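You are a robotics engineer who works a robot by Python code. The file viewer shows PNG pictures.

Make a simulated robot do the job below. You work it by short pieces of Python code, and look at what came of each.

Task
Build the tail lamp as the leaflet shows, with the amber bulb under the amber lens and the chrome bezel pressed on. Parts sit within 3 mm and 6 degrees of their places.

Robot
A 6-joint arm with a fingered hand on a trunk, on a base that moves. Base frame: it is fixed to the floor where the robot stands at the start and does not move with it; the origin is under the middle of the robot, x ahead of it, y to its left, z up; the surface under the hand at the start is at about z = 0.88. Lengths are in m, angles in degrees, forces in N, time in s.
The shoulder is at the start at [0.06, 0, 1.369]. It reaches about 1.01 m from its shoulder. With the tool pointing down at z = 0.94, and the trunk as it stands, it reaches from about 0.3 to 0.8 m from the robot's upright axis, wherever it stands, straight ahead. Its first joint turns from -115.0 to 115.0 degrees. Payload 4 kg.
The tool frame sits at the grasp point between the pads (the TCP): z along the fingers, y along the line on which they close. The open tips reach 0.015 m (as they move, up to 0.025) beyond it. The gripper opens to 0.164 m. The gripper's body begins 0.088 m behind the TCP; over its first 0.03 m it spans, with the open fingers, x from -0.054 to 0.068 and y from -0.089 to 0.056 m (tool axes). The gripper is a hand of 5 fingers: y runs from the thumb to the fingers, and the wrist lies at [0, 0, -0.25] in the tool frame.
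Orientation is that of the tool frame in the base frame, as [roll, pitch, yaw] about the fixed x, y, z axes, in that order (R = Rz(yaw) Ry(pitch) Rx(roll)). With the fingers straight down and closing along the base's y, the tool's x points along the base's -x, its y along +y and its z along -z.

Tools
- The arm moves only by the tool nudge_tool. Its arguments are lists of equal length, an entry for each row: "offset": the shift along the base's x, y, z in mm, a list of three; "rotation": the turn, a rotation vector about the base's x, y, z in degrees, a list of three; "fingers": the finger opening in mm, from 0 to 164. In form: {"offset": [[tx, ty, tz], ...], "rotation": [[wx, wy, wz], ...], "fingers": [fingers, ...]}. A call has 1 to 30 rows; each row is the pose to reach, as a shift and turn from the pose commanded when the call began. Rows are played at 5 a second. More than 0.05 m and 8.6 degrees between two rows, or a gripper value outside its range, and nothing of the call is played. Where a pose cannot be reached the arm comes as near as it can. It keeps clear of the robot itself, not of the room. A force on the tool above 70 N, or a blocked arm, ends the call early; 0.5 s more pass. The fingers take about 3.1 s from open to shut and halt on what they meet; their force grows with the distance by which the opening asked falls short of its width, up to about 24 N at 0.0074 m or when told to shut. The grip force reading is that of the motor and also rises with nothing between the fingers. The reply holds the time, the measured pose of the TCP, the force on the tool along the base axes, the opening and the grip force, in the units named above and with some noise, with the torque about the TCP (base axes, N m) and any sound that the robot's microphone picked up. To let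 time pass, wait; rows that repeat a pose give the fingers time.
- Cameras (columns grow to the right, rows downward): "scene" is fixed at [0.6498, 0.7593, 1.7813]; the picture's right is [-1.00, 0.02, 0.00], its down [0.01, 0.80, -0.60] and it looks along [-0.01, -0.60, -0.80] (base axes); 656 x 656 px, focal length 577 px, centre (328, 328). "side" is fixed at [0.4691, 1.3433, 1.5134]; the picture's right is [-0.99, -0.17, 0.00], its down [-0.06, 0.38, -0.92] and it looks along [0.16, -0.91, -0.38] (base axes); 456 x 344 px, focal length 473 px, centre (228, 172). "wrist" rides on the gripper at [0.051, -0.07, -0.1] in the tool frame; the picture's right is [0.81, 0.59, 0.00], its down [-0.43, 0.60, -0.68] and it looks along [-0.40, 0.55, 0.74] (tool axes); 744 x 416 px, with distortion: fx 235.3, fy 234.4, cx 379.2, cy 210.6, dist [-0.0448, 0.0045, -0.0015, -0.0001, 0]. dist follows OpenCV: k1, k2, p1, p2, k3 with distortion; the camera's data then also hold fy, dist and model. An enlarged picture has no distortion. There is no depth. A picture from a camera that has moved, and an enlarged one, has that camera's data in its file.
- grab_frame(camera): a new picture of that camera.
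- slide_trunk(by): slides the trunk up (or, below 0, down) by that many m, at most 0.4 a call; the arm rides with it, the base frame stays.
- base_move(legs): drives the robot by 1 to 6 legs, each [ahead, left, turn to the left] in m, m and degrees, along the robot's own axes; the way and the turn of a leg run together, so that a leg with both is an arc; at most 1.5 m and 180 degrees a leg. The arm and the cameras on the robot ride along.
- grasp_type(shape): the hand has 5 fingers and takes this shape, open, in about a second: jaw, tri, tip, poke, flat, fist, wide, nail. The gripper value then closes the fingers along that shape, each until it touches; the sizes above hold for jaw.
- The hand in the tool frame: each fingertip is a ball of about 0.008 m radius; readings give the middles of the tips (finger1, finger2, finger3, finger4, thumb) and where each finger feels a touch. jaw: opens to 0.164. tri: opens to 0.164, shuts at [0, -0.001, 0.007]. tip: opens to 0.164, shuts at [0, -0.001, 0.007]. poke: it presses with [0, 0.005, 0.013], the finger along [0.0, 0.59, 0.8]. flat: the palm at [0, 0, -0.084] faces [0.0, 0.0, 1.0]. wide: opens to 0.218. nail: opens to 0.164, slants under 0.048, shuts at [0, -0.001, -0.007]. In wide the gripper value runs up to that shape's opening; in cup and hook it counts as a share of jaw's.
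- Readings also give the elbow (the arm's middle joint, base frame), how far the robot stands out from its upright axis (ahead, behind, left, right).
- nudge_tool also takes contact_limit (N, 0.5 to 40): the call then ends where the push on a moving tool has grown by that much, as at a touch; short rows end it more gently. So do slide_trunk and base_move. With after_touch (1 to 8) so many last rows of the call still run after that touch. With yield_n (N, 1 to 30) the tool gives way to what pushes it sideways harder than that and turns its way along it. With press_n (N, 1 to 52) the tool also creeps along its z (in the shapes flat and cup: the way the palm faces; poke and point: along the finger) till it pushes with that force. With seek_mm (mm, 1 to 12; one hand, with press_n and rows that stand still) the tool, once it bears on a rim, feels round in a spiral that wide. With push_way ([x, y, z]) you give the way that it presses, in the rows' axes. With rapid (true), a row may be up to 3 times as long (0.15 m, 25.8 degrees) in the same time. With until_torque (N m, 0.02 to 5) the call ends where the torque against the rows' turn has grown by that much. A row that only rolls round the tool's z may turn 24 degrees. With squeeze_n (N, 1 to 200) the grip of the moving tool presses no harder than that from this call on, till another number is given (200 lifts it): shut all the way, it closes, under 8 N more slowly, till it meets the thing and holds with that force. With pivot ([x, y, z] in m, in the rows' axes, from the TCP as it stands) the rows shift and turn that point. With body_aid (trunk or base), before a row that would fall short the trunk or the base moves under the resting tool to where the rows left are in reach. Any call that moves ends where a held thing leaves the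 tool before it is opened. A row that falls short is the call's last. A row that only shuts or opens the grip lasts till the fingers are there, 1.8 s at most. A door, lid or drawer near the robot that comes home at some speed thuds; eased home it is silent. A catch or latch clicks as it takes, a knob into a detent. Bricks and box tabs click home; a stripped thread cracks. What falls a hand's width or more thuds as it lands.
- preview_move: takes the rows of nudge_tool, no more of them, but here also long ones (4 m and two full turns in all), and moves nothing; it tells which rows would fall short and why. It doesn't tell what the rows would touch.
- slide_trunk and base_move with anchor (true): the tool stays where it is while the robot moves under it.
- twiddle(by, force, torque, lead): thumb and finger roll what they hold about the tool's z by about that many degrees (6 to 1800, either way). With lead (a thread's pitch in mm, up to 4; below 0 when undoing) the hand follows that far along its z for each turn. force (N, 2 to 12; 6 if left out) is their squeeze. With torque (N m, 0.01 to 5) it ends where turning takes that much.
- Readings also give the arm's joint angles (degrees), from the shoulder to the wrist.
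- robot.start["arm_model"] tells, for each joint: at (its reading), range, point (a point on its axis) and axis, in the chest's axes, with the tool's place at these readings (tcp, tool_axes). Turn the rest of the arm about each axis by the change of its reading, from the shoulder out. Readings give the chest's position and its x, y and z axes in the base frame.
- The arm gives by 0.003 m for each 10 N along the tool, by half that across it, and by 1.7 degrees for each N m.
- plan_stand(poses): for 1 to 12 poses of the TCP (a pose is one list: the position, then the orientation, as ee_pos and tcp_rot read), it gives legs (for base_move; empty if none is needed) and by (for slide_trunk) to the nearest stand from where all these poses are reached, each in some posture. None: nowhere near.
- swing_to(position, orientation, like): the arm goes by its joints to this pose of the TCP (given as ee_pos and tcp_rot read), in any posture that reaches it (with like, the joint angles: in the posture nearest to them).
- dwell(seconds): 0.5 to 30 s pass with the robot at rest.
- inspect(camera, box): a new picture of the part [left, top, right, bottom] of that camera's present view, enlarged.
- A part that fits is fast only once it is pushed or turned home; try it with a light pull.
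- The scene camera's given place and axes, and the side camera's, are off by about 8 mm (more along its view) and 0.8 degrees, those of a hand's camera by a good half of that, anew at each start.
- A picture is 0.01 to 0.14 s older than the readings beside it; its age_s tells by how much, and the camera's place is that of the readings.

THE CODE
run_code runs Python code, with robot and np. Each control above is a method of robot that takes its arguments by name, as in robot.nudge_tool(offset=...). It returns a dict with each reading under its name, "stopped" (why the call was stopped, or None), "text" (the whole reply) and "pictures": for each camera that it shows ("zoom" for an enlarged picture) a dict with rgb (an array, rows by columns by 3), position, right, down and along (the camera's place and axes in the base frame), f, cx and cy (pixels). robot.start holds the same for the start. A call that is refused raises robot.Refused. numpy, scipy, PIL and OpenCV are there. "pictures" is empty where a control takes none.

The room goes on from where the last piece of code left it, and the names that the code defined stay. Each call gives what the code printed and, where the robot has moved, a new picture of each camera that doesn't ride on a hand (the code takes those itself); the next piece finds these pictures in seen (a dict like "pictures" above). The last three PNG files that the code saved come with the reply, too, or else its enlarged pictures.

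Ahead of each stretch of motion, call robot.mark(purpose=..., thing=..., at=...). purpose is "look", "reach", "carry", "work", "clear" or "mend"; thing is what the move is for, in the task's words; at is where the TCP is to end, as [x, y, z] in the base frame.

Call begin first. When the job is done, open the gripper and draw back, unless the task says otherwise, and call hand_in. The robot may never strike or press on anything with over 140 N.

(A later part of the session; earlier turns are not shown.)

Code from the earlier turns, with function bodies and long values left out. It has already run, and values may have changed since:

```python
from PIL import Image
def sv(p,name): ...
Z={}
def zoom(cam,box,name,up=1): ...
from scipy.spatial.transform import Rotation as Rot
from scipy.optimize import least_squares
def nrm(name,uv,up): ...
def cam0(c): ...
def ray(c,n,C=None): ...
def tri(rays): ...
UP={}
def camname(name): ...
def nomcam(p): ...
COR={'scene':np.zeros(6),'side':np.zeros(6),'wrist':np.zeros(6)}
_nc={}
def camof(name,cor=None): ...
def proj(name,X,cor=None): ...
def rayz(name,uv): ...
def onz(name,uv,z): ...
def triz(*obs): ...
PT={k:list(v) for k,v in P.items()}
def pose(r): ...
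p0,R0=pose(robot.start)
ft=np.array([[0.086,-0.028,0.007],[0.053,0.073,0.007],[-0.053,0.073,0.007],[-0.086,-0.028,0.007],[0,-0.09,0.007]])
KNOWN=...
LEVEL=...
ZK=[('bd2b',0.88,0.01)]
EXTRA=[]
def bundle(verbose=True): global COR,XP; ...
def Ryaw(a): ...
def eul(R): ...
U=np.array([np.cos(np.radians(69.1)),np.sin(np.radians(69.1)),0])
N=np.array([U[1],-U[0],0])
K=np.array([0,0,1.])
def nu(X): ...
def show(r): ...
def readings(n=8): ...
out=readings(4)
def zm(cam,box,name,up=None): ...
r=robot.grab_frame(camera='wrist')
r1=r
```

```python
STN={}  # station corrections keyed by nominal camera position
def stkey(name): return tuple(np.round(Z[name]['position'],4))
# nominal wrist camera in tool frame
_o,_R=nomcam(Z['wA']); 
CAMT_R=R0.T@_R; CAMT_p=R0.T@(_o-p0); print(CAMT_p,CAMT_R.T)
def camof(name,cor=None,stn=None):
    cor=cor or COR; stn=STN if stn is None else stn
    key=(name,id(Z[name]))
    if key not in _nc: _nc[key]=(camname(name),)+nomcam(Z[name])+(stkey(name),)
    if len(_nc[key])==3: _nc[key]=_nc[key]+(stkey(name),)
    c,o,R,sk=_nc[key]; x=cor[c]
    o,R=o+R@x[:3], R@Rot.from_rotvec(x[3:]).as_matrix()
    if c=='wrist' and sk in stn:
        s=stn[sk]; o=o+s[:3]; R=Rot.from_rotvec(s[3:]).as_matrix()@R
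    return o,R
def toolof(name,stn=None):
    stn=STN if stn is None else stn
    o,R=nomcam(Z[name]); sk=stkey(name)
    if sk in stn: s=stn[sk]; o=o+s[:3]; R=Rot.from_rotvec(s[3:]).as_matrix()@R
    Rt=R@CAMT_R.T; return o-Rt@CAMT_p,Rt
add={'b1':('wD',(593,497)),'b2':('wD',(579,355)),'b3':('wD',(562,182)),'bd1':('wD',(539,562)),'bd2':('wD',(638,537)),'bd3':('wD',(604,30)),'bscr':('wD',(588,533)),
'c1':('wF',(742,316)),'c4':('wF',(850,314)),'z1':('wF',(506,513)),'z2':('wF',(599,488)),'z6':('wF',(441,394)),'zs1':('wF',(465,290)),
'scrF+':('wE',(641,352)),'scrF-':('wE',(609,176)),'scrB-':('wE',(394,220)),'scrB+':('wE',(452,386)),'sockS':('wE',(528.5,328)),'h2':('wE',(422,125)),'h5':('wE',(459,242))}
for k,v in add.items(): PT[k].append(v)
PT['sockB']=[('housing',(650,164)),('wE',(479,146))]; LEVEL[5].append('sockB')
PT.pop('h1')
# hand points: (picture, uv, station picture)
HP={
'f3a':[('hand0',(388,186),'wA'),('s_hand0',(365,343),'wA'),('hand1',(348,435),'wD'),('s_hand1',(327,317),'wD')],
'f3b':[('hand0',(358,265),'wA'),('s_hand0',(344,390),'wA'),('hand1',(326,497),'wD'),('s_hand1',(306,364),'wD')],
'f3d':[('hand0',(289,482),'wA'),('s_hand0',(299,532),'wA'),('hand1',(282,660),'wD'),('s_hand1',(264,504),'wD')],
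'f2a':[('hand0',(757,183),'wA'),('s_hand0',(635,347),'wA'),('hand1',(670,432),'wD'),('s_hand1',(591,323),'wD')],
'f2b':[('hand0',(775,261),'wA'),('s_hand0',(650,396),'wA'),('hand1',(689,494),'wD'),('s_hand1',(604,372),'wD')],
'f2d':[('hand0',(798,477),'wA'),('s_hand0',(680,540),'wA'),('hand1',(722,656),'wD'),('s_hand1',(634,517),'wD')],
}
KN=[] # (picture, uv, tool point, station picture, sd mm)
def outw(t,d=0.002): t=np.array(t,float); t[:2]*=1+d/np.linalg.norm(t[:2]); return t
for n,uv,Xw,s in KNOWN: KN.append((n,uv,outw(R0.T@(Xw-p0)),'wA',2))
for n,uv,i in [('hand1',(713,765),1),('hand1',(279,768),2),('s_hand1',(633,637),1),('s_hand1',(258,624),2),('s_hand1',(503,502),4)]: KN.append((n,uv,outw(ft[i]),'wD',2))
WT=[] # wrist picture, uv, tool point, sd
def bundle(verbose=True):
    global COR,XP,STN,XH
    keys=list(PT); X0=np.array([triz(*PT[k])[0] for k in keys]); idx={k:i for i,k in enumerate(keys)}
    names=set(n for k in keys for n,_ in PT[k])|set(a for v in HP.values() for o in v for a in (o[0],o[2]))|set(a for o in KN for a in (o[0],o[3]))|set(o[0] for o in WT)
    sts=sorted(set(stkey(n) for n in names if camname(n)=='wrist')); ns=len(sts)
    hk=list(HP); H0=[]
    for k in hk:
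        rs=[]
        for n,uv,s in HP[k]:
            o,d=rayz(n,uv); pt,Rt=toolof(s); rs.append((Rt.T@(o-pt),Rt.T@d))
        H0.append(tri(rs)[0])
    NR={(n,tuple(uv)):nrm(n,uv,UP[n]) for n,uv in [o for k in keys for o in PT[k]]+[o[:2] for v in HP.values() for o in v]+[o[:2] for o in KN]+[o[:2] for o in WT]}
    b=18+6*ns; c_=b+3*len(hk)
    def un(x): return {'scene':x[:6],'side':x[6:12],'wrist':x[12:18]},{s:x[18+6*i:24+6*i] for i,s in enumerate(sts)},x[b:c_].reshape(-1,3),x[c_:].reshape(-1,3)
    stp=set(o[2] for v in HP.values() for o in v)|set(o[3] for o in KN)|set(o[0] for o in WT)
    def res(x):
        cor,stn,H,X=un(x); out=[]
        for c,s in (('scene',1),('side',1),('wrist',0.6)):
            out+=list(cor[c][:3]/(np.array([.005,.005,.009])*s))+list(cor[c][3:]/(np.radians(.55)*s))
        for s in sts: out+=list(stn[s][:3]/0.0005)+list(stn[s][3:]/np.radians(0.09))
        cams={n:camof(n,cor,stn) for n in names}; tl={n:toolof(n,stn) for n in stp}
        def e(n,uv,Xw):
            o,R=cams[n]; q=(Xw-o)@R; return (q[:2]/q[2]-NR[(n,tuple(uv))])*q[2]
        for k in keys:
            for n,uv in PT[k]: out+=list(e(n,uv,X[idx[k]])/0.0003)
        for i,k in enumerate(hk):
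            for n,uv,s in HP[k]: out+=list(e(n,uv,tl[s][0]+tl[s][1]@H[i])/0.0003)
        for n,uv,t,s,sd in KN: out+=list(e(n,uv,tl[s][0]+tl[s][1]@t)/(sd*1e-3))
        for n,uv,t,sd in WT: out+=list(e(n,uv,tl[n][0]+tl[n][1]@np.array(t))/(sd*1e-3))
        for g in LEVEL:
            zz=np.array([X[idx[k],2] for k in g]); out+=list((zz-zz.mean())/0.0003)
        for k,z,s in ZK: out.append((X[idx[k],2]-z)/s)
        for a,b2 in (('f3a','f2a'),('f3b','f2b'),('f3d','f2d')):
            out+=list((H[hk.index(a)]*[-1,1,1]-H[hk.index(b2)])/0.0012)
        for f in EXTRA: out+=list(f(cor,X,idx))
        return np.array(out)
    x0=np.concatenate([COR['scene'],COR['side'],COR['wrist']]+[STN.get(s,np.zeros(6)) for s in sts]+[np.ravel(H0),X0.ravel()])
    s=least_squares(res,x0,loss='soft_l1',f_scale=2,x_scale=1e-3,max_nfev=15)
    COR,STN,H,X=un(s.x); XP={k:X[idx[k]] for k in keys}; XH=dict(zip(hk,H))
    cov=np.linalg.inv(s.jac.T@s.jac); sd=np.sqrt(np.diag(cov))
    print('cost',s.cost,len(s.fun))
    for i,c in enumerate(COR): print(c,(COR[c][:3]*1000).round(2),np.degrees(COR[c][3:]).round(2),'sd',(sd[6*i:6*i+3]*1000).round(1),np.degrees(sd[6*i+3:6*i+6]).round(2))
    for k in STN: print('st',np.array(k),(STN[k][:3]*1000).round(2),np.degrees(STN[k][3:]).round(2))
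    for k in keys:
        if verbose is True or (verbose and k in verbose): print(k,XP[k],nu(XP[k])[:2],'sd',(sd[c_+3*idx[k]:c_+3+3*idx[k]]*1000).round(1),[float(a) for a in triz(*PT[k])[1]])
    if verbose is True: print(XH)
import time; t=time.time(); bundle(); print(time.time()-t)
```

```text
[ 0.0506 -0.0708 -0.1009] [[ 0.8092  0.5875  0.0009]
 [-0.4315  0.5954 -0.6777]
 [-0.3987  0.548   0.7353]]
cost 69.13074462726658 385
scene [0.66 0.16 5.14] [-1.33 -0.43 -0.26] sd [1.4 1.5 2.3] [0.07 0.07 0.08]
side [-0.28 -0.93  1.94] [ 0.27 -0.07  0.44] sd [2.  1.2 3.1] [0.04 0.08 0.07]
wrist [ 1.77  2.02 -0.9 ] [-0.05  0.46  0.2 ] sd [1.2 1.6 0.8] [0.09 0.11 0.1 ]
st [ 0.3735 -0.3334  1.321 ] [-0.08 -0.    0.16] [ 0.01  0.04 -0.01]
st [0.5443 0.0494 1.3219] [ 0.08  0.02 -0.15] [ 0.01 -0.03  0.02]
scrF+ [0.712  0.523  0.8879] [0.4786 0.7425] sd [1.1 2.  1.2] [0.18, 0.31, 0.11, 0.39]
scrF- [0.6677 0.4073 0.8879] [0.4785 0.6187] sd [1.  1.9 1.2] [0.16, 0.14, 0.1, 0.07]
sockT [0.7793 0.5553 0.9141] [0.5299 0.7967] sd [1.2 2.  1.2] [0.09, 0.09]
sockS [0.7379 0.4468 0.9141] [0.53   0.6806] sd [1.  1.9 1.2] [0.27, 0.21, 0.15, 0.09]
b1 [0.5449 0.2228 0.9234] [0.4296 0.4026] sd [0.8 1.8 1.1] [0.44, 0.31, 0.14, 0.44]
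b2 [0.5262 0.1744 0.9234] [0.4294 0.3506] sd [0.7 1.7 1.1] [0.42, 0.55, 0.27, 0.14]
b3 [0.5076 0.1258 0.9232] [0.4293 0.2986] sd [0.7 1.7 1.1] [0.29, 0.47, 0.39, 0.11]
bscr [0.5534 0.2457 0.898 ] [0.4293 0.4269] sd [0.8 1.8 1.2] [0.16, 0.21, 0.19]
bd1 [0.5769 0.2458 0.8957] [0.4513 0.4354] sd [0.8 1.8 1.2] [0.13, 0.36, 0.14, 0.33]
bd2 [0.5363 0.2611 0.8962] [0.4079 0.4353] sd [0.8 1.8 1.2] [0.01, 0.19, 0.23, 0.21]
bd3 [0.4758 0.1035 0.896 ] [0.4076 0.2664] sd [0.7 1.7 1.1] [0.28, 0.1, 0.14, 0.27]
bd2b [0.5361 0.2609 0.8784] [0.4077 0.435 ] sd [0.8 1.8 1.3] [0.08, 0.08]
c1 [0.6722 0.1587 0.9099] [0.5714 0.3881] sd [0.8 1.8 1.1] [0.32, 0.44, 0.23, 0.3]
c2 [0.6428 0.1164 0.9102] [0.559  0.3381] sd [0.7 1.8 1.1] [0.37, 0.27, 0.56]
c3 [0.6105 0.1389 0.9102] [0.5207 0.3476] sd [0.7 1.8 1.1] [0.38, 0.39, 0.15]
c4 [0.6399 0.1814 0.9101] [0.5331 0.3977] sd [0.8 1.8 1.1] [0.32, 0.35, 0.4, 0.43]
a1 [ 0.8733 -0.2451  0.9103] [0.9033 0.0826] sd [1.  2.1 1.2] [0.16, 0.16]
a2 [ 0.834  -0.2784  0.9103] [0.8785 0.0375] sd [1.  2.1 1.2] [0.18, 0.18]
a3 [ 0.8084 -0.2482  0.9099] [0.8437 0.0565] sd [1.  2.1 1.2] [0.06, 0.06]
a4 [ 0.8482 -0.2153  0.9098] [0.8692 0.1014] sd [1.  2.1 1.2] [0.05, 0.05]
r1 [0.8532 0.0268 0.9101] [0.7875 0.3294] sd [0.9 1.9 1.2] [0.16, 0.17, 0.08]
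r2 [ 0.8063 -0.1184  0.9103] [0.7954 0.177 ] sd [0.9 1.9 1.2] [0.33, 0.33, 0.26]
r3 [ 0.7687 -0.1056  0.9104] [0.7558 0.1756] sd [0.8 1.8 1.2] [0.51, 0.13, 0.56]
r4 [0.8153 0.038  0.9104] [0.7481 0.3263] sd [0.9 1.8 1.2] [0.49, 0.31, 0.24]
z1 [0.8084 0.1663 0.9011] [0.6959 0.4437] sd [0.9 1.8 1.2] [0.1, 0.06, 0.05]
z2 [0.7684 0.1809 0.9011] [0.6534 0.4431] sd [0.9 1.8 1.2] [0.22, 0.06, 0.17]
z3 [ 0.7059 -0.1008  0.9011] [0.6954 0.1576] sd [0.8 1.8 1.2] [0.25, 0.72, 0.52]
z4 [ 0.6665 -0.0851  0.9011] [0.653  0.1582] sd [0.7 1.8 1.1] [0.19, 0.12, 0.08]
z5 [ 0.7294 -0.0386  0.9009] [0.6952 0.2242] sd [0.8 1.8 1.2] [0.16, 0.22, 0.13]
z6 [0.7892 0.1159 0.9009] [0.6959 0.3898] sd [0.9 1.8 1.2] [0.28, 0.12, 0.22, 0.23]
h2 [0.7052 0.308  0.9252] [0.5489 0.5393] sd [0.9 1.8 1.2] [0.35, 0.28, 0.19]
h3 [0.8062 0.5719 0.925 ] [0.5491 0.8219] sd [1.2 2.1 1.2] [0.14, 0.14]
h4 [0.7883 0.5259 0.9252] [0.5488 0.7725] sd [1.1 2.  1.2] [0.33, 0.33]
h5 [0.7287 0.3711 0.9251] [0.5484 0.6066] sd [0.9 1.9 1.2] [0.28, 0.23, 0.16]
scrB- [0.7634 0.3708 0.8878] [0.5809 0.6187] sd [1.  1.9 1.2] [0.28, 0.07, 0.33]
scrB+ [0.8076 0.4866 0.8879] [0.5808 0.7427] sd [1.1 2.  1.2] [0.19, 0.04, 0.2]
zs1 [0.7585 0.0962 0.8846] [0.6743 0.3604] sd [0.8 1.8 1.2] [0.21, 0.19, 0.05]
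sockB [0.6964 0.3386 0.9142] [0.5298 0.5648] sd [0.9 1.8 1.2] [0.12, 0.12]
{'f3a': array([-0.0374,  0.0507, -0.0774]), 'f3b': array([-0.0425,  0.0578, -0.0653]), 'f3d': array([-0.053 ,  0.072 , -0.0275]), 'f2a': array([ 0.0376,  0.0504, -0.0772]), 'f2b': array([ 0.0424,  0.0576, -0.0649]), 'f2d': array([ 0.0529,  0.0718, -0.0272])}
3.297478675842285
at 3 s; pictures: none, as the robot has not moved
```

```python
from scipy.interpolate import PchipInterpolator
S={'r':r1}
def upd(r):
    S['r']=r; S['p'],S['R']=pose(r); return r
S['p'],S['R']=toolof('wD'); S['R']=Ryaw(90); S['w']=164
def heading(R): return np.degrees(np.arctan2(R[1,1],R[0,1]))
def brief(r):
    skip=('elbow','trunk travel','robot x','stands out','chest','shape','joint')
    print(' | '.join(l for l in r['text'].split('\n') if not l.startswith(skip)))
    p,R=pose(r); print('   nu',nu(p),'head %.2f'%heading(R),'tilt',np.degrees(R[:2,2]).round(2),'F nu',nu(r['wrist_force']).round(1))
def rows(pts,R1=None,w=None,vmax=0.04,wmax=7.5,rs=(0,1),ws=(0,1),nmin=2,rad=0.03):
    # smooth path from the present pose through pts (corners rounded)
    p0=S['p']; P=[p0]+[np.array(p,float) for p in pts]
    path=[P[0]]
    for i in range(1,len(P)-1):
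        a,b,c=P[i-1],P[i],P[i+1]; la,lc=np.linalg.norm(a-b),np.linalg.norm(c-b)
        ra=min(rad,la*(0.6 if i==1 else 0.5)); rc=min(rad,lc*(0.6 if i==len(P)-2 else 0.5))
        q0=b+(a-b)/la*ra; q2=b+(c-b)/lc*rc
        for t in np.linspace(0,1,12): path.append((1-t)**2*q0+2*t*(1-t)*b+t*t*q2)
    path.append(P[-1]); path=np.array(path)
    s=np.concatenate([[0],np.cumsum(np.linalg.norm(np.diff(path,axis=0),axis=1)+1e-9)]); L=s[-1]
    rv=np.zeros(3) if R1 is None else Rot.from_matrix(R1@S['R'].T).as_rotvec(degrees=True)
    w=S['w'] if w is None else w
    for n in range(nmin,31):
        t=np.arange(1,n+1)/n; a=min(0.3,3/n)
        e=np.where(t<a,t*t/(2*a),np.where(t>1-a,1-a-(1-t)**2/(2*a),t-a/2))/(1-a)
        off=np.stack([np.interp(e*L,s,path[:,k]) for k in range(3)],1)-p0
        fr=np.clip((e-rs[0])/(rs[1]-rs[0]),0,1); rot=fr[:,None]*rv
        fw=np.clip((t-ws[0])/(ws[1]-ws[0]),0,1); fg=S['w']+(w-S['w'])*fw
        d=np.linalg.norm(np.diff(np.vstack([np.zeros(3),off]),axis=0),axis=1).max(); dr=np.linalg.norm(np.diff(np.vstack([np.zeros(3),rot]),axis=0),axis=1).max()
        if d<=vmax and dr<=wmax: break
    return dict(offset=(off*1000).round(2).tolist(),rotation=rot.round(3).tolist(),fingers=fg.round(1).tolist())
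def go(pts,R1=None,w=None,kw={},**k):
    rw=rows(pts,R1,w,**k); r=robot.nudge_tool(**rw,**kw)
    tp=np.array(pts[-1],float); tR=S['R'] if R1 is None else R1
    S['w']=rw['fingers'][-1]; S['r']=r
    if r['stopped']: upd(r); print('STOPPED:',r['stopped'])
    else: S['p'],S['R']=tp,tR
    brief(r); print('   rows',len(rw['fingers']),'err mm',((pose(r)[0]-tp)*1000).round(1)); return r
RH=Ryaw(-20.9)
def NU(n,u,z): return n*N+u*U+z*K
tgt=XP['b3']+[0,0,0.062]
rw=rows([tgt+[0,0,0.07],tgt],RH,46,rs=(0,0.9),ws=(0,0.7))
print(len(rw['fingers']),robot.preview_move(**rw)['text'])
for nm in ['sockT','sockS','sockB']:
    d=XP[nm]+[0,0,0.034]-S['p']
    print(robot.preview_move(offset=[(d*1000).tolist()],rotation=[[0,0,-110.9]],fingers=[40])['text'])
robot.mark(purpose='reach',thing='clear bulb',at=(XP['b3']+[0,0,0.007]).tolist())
r=go([tgt+[0,0,0.07],tgt],RH,46,rs=(0,0.9),ws=(0,0.7))
r=robot.grab_frame(camera='wrist'); sv(r['pictures']['wrist'],'w2.png')
```

```text
20 every row is in reach
fingertips at the last pose, as now bent (base frame): [[0.512, 0.242, 0.994], [0.594, 0.15, 0.979], [0.556, 0.051, 0.979], [0.434, 0.037, 0.994], [0.423, 0.159, 0.979]]
every row is in reach
fingertips at the last pose, as now bent (base frame): [[0.784, 0.672, 0.957], [0.866, 0.579, 0.942], [0.828, 0.48, 0.942], [0.706, 0.466, 0.957], [0.694, 0.588, 0.942]]
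every row is in reach
fingertips at the last pose, as now bent (base frame): [[0.743, 0.563, 0.957], [0.824, 0.471, 0.942], [0.787, 0.372, 0.942], [0.664, 0.358, 0.957], [0.653, 0.48, 0.942]]
every row is in reach
fingertips at the last pose, as now bent (base frame): [[0.701, 0.455, 0.957], [0.783, 0.363, 0.942], [0.745, 0.264, 0.942], [0.623, 0.249, 0.957], [0.612, 0.371, 0.942]]
t: 8.0 | ee_pos: [0.508, 0.1278, 0.9859] | tcp_rot: [-179.7, -0.2, 69.4] | wrist_force: [0.9, -0.2, 0.3] | ft_torque: [0.0, -0.01, 0.0] | width: 0.0461 | grasp_force: 0.1 | fingertips: [[0.113, -0.0358, -0.0115], [0.0185, 0.0249, 0.0057], [-0.0183, 0.0247, 0.0057], [-0.1111, -0.0362, -0.0089], [-0.0003, -0.0308, 0.0074]]
   nu [0.429  0.3006 0.9859] head -20.60 tilt [-0.21  0.29] F nu [0.9 0.1 0.3]
   rows 20 err mm [0.4 2.  0.7]
at 8 s; pictures: scene, side, w2.png
```

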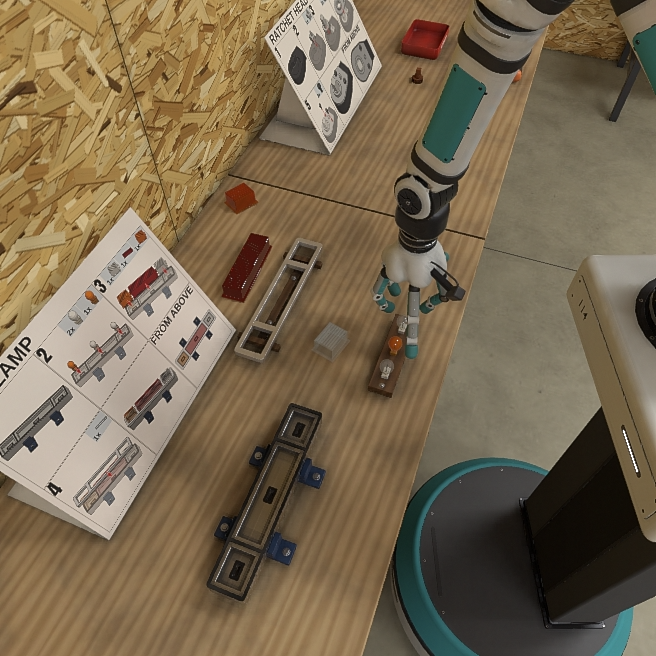

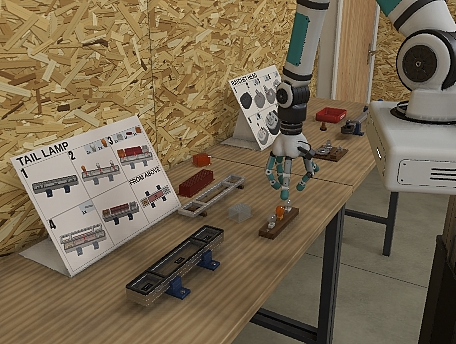

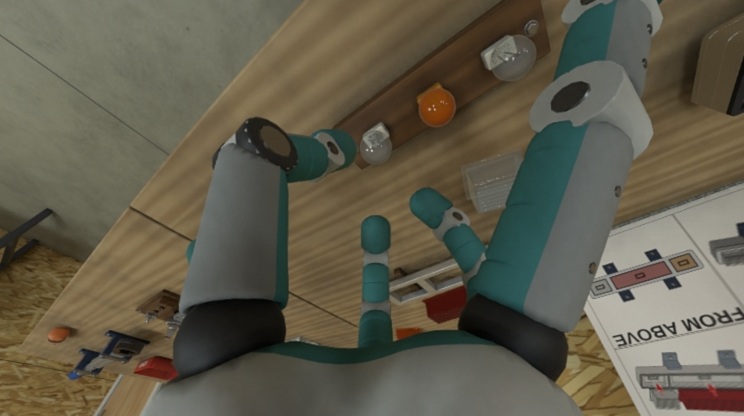

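```python
from PIL import ImageDraw
def overlay(name,pts=(),lines=(),out=None,col=(0,255,0)):
    p=Z[name]; im=Image.fromarray(p['rgb']); up=UP[name]; im=im.resize((int(im.width*up),int(im.height*up)),Image.LANCZOS); d=ImageDraw.Draw(im)
    for X in pts:
        u,v=proj(name,X); d.line([u-6,v,u-2,v],fill=col); d.line([u+2,v,u+6,v],fill=col); d.line([u,v-6,u,v-2],fill=col); d.line([u,v+2,u,v+6],fill=col)
    for L in lines:
        uv=proj(name,np.array(L)); d.line([tuple(a) for a in uv],fill=col,width=1)
    im.save((out or name)+'.png')
def sil(name,X,r):
    o,_=camof(name); d=X-o; D=np.linalg.norm(d); d/=D; a=np.cross(d,[0.3,0.5,0.8]); a/=np.linalg.norm(a); b=np.cross(d,a)
    t=np.linspace(0,2*np.pi,40)[:,None]; return X-d*r*r/D+r*np.sqrt(1-r*r/D/D)*(np.cos(t)*a+np.sin(t)*b)
zm('wrist',[330,0,560,180],'wG'); zm('wrist',[300,110,480,270],'wH'); zm('side',[250,140,350,240],'s2')
pt,Rt=toolof('wG'); print(nu(pt),heading(Rt),np.degrees(Rt[:2,2]))
tips=pt+np.array(S['r']['fingertips'])@Rt.T
overlay('wG',[XP[k] for k in ['b1','b2','b3','bscr','bd1','bd2','bd3']],[sil('wG',XP[k],0.012) for k in ['b1','b2','b3']])
overlay('wH',list(tips),[sil('wH',t,0.008) for t in tips[[1,2,4]]])
overlay('s2',list(tips),[sil('s2',t,0.008) for t in tips[[1,2,4]]])
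for k in ['b1','b2','b3','bscr']: print(k,proj('wG',XP[k]))
```

```text
[0.429  0.2982 0.9849] -20.716183113857316 [-0.1411  0.3741]
b1 [729.0831 200.8372]
b2 [487.2822 361.3519]
b3 [299.0296 485.8781]
bscr [796.3581  96.7385]
at 8 s; pictures: wG.png, wH.png, s2.png
```

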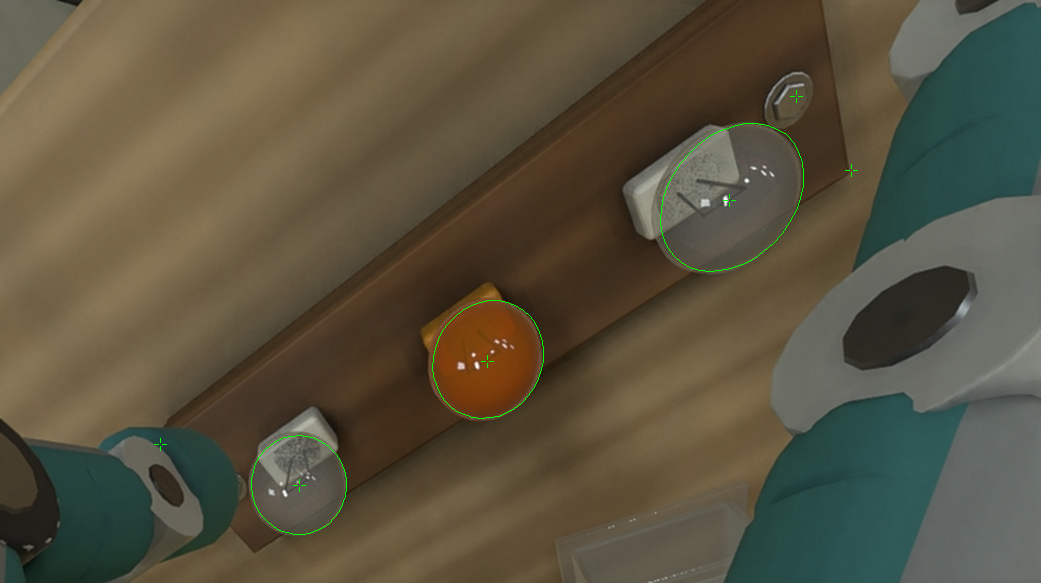

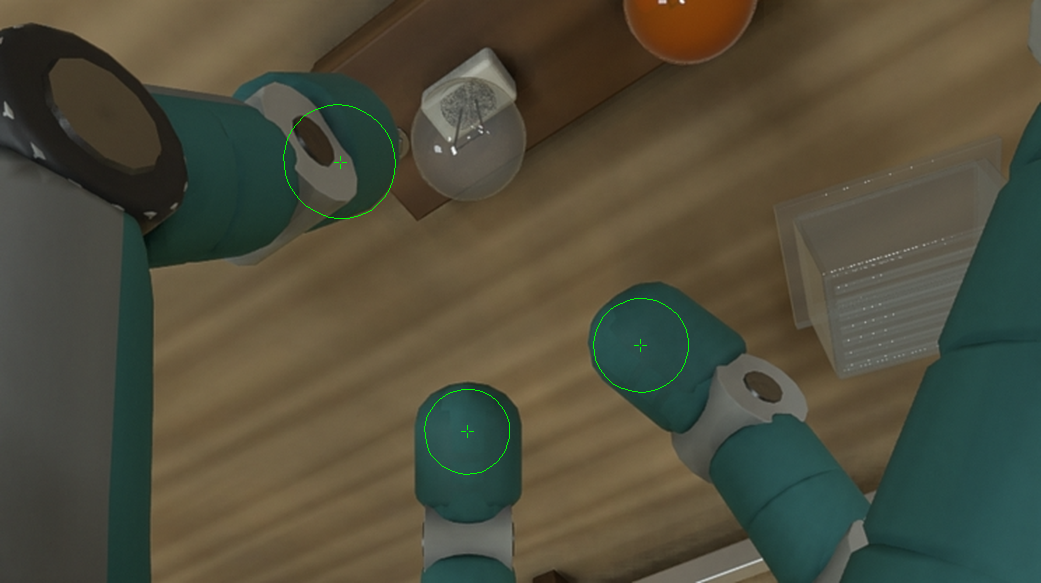

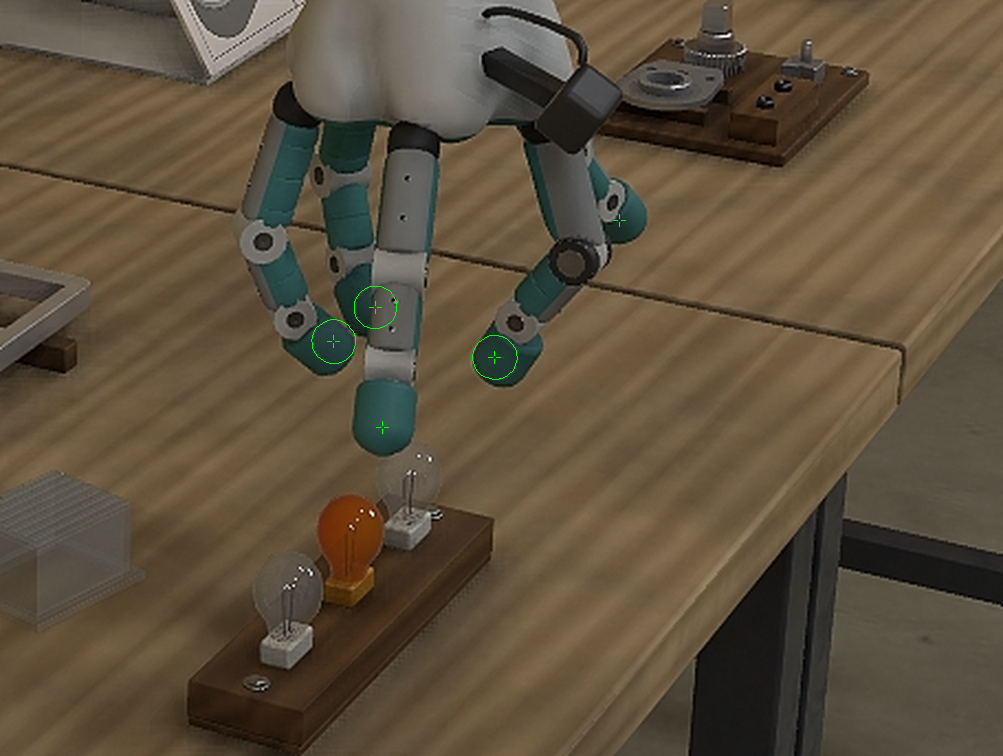

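```python
for k,uv in {'b1':(725.5,201),'b2':(485,362),'b3':(297,486),'bscr':(792,97),'bd1':(849,171)}.items(): PT[k].append(('wG',uv))
bundle(['b1','b2','b3','sockB','sockS','sockT','bd2b'])
def sync(name):
    S['p'],S['R']=toolof(name)
def settled():
    r=robot.grab_frame(camera='wrist'); Z['_w']=r['pictures']['wrist']; o,R=nomcam(Z['_w']); Rt=R@CAMT_R.T; p=o-Rt@CAMT_p
    print('   settled nu',nu(p),'head %.2f'%heading(Rt),'tilt',np.degrees(Rt[:2,2]).round(2)); return p,Rt
sync('wG')
g=XP['b3']+[0,0,0.007]
r=go([g],RH,40,vmax=0.02)
settled()
```

```text
cost 69.55065436492814 401
scene [0.66 0.12 5.2 ] [-1.33 -0.42 -0.28] sd [1.3 1.3 1.8] [0.07 0.07 0.08]
side [-0.09 -0.83  1.9 ] [ 0.26 -0.07  0.42] sd [2.  1.1 2.5] [0.04 0.08 0.06]
wrist [ 1.88  1.92 -0.96] [-0.03  0.45  0.21] sd [0.7 0.7 0.6] [0.09 0.1  0.09]
st [ 0.3735 -0.3334  1.321 ] [-0.11 -0.05  0.16] [ 0.01  0.04 -0.01]
st [0.4591 0.1972 1.0864] [0.08 0.06 0.06] [ 0.01 -0.01 -0.  ]
st [0.5443 0.0494 1.3219] [ 0.03  0.   -0.21] [ 0.01 -0.03  0.03]
sockT [0.779  0.5552 0.9139] [0.5297 0.7966] sd [1.  1.1 1. ] [0.09, 0.09]
sockS [0.7377 0.4467 0.9139] [0.5298 0.6805] sd [0.9 1.  0.9] [0.27, 0.21, 0.16, 0.09]
b1 [0.5446 0.2227 0.9233] [0.4294 0.4024] sd [0.6 0.6 0.9] [0.44, 0.32, 0.15, 0.43, 0.06]
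b2 [0.526  0.1742 0.9233] [0.4293 0.3504] sd [0.5 0.5 0.9] [0.42, 0.54, 0.29, 0.15, 0.04]
b3 [0.5073 0.1257 0.9231] [0.4291 0.2984] sd [0.5 0.5 0.9] [0.29, 0.46, 0.41, 0.1, 0.03]
bd2b [0.5358 0.2608 0.8783] [0.4075 0.4348] sd [0.6 0.8 1.1] [0.08, 0.08]
sockB [0.6962 0.3386 0.914 ] [0.5296 0.5646] sd [0.7 0.8 0.9] [0.12, 0.12]
t: 9.3 | ee_pos: [0.5079, 0.1247, 0.9297] | tcp_rot: [179.7, 0.2, 68.9] | wrist_force: [-0.1, 0.0, -0.7] | ft_torque: [0.02, -0.02, 0.0] | width: 0.04 | grasp_force: 0.0 | fingertips: [[0.1079, -0.0364, -0.0071], [0.0161, 0.022, 0.0058], [-0.0161, 0.0224, 0.0054], [-0.1102, -0.0361, -0.0079], [0.0003, -0.027, 0.005]]
   nu [0.43   0.2977 0.9297] head -21.10 tilt [ 0.21 -0.29] F nu [-0.1 -0.  -0.7]
   rows 4 err mm [ 0.6 -1.  -0.4]
   settled nu [0.4303 0.2983 0.9301] head -21.02 tilt [ 0.26 -0.03]
at 9 s; pictures: scene, side
```

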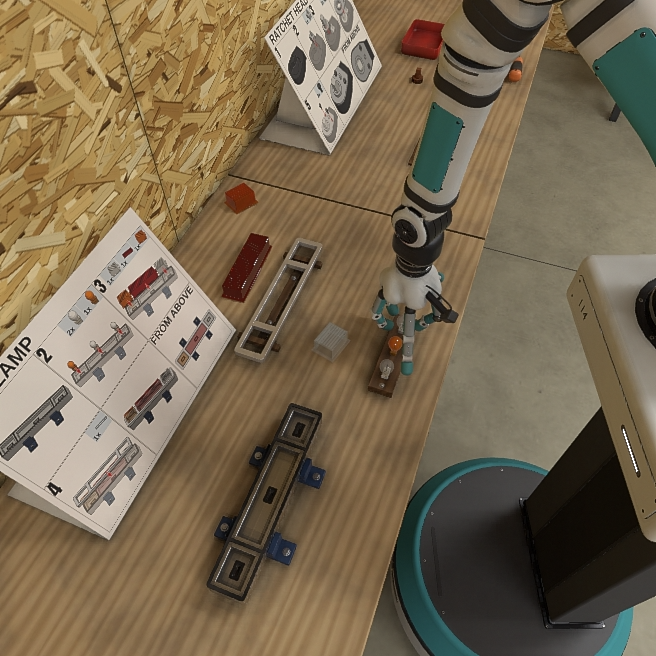

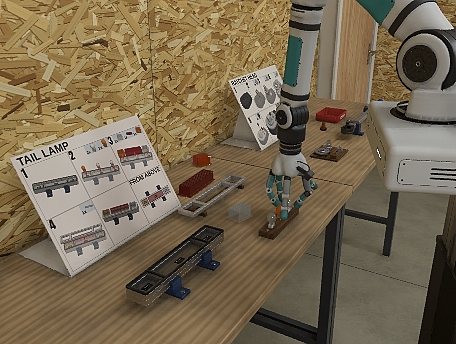

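```python
zm('wrist',[320,150,450,260],'wI')
def nudge(offs,fing,rots=None,**kw):
    offs=np.array(offs,float); n=len(offs)
    rots=np.zeros((n,3)) if rots is None else np.array(rots,float)
    fing=[float(fing)]*n if np.isscalar(fing) else [float(f) for f in fing]
    r=robot.nudge_tool(offset=(offs*1000).round(2).tolist(),rotation=rots.round(3).tolist(),fingers=fing,**kw)
    S['r']=r; S['w']=fing[-1]
    if r['stopped'] or 'press_n' in kw or 'yield_n' in kw:
        upd(r); 
        if r['stopped']: print('STOPPED:',r['stopped'])
    else: S['p']=S['p']+offs[-1]; S['R']=Rot.from_rotvec(rots[-1],degrees=True).as_matrix()@S['R']
    brief(r); return r
d=NU(-0.001,0,-0.0007)
r=nudge([d,d,d],[32,0,0],squeeze_n=12)
settled()
zm('wrist',[320,150,450,260],'wJ'); zm('side',[245,170,325,235],'s3')
```

```text
t: 11.4 | ee_pos: [0.506, 0.1273, 0.9303] | tcp_rot: [179.7, 0.2, 68.9] | wrist_force: [1.0, 0.3, -0.2] | mean force: [-0.15, -0.07, -0.23] | ft_torque: [-0.02, 0.04, 0.0] | width: 0.0209 | grasp_force: 12.7 | fingertips: [[0.1, -0.0331, -0.0001], [0.0111, 0.0136, 0.006], [-0.0111, 0.013, 0.0055], [-0.1001, -0.0321, -0.0006], [0.0004, -0.0186, 0.0056]] | touch: [-, [0.0071, 0.0101, 0.0045], [-0.0074, 0.01, 0.0046], -, [0.0001, -0.0124, 0.0049]]
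   nu [0.4273 0.2994 0.9303] head -21.10 tilt [ 0.21 -0.29] F nu [ 0.8  0.6 -0.2]
   settled nu [0.428  0.2983 0.9302] head -21.08 tilt [ 0.16 -0.04]
at 11 s; pictures: scene, side, wI.png, wJ.png, s3.png
```

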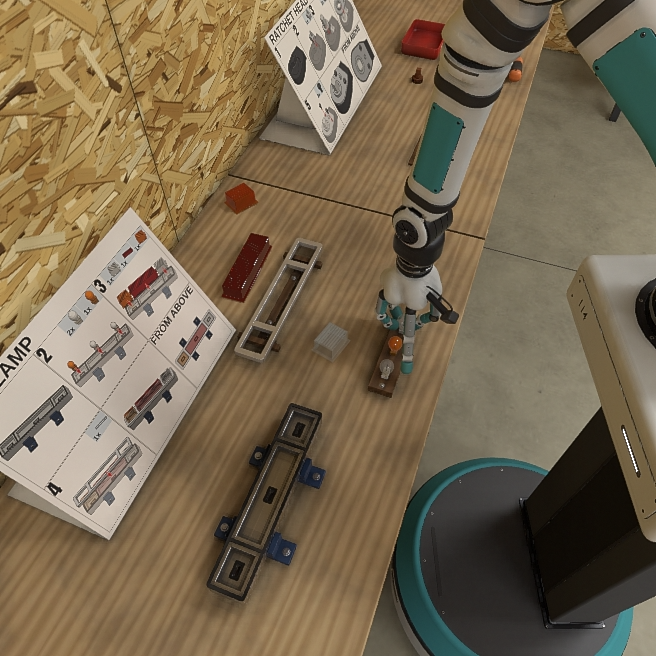

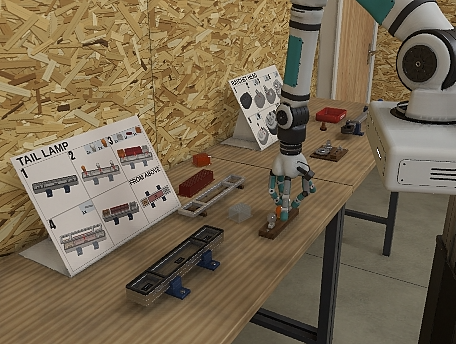

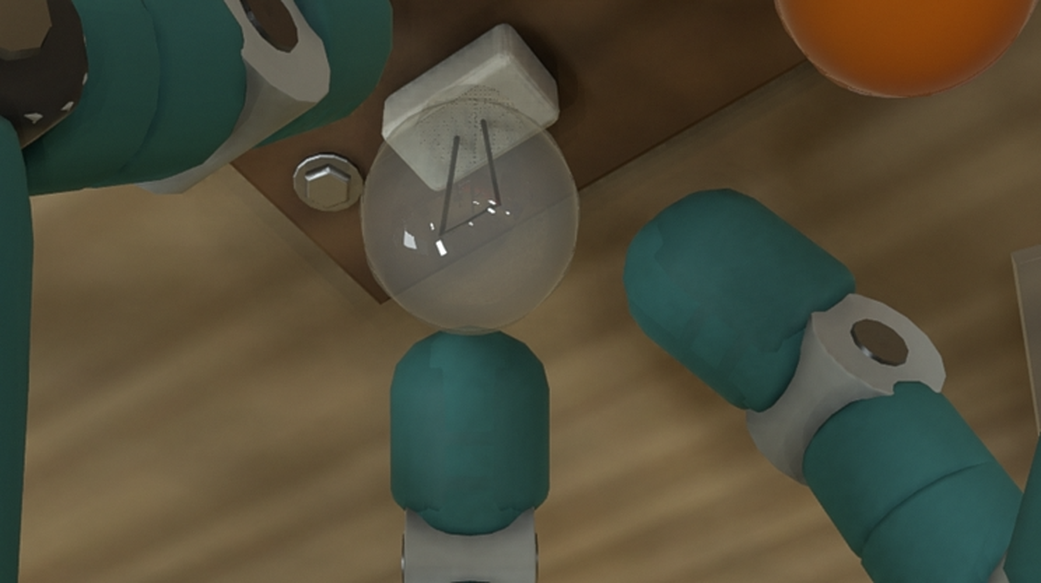

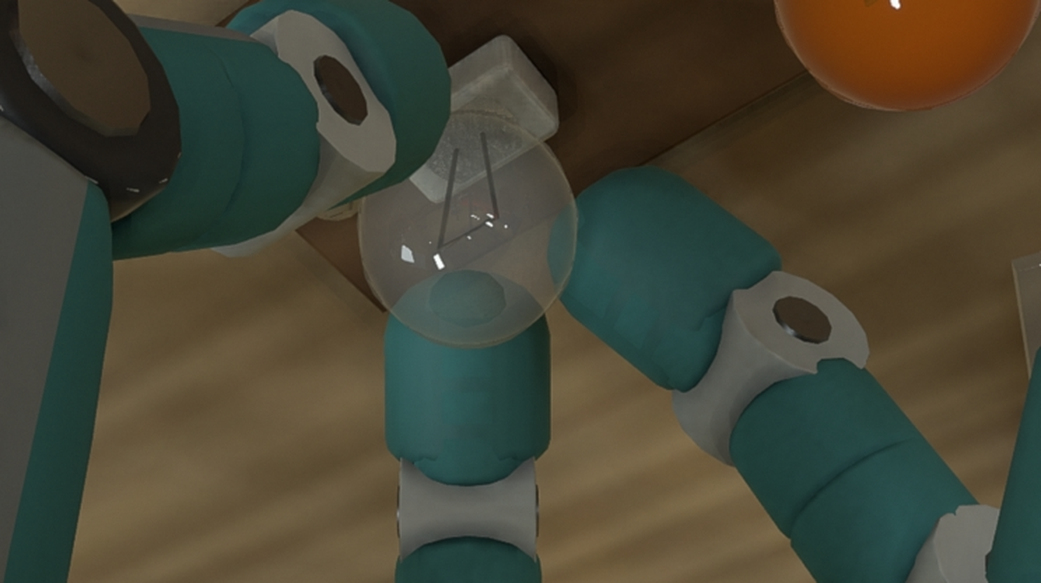

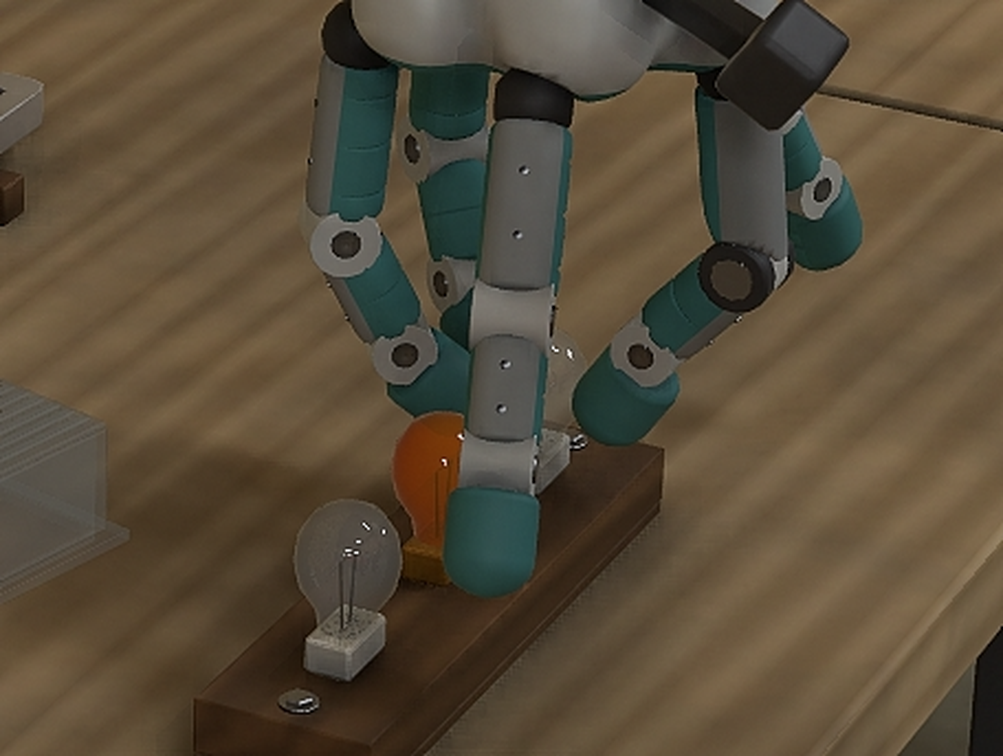

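```python
pg,Rg=toolof('wJ'); print('bulb in tool',Rg.T@(XP['b3']-pg))
S['p']=np.array([pg[0],pg[1],pg[2]])
robot.mark(purpose='carry',thing='clear bulb',at=(XP['sockB']+[0,0,0.034]).tolist())
r=nudge([[0,0,0.003],[0,0,0.008],[0,0,0.016]],0)
a=S['p'].copy(); a[2]=1.005; b=XP['sockB'].copy(); b[2]=1.005; c=b.copy(); c[2]=0.978
if not r['stopped']: r=go([a,b,c],None,0,vmax=0.035,rad=0.025)
settled()
zm('wrist',[300,120,460,250],'wK'); zm('side',[165,195,245,260],'s4')
```

```text
bulb in tool [0.0001 0.0011 0.0071]
STOPPED: stopped in row 3: the held thing left the tool; the commanded pose is now the measured one
t: 12.9 | ee_pos: [0.5066, 0.1266, 0.9458] | tcp_rot: [179.7, 0.2, 68.9] | wrist_force: [0.1, 1.2, 0.7] | ft_torque: [0.02, 0.01, -0.04] | width: 0.0076 | grasp_force: 0.1 | fingertips: [[0.1122, -0.0362, -0.0105], [0.0082, 0.0095, 0.0067], [-0.0081, 0.0102, 0.0073], [-0.1132, -0.0372, -0.0115], [0.0003, -0.0117, 0.0077]] | stopped in row 3: the held thing left the tool; the commanded pose is now the measured one
   nu [0.4281 0.299  0.9458] head -21.10 tilt [ 0.21 -0.29] F nu [-0.3  1.2  0.7]
   settled nu [0.429  0.2988 0.9458] head -21.17 tilt [0.08 0.  ]
at 13 s; pictures: scene, side, wK.png, s4.png
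```

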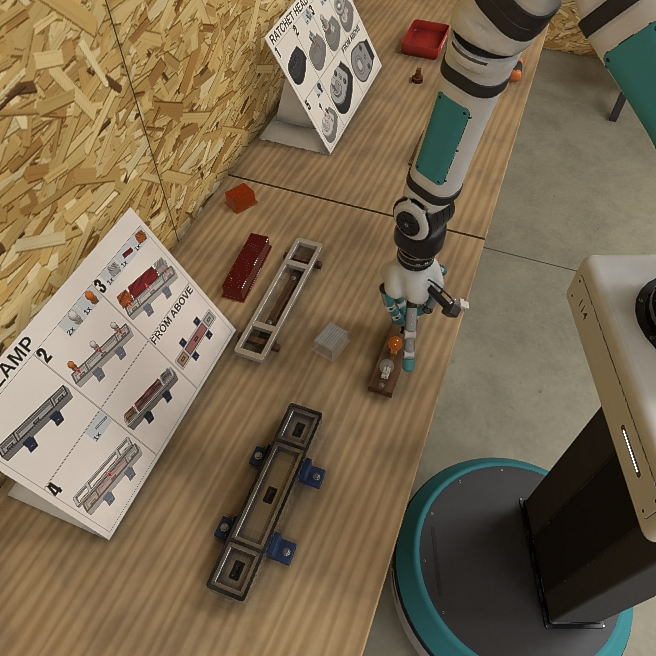

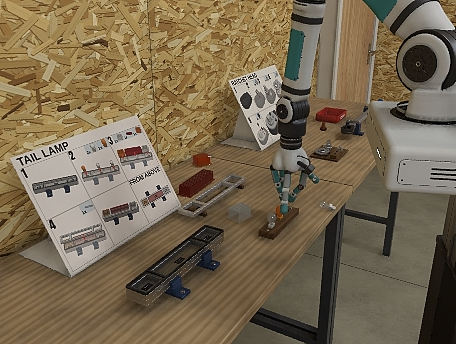

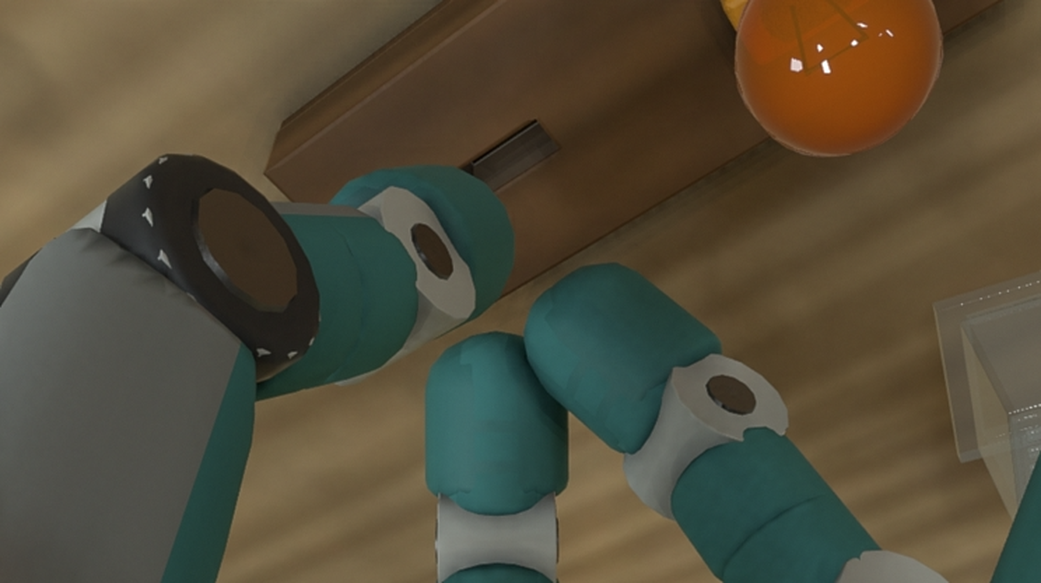

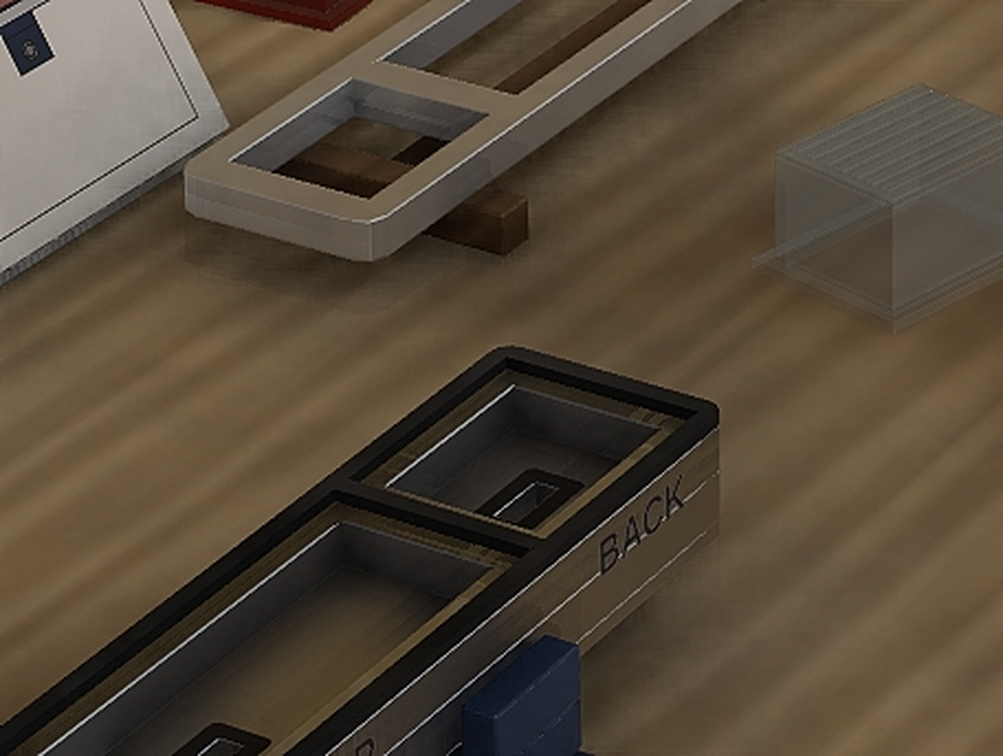

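```python
r=robot.grab_frame(camera='side'); sv(r['pictures']['side'],'side_now.png'); print(r['text'])
zm('scene',[410,250,520,360],'m1'); zm('side',[290,175,370,235],'m2')
```

```text
taken
at 13 s; pictures: side_now.png, m1.png, m2.png
```

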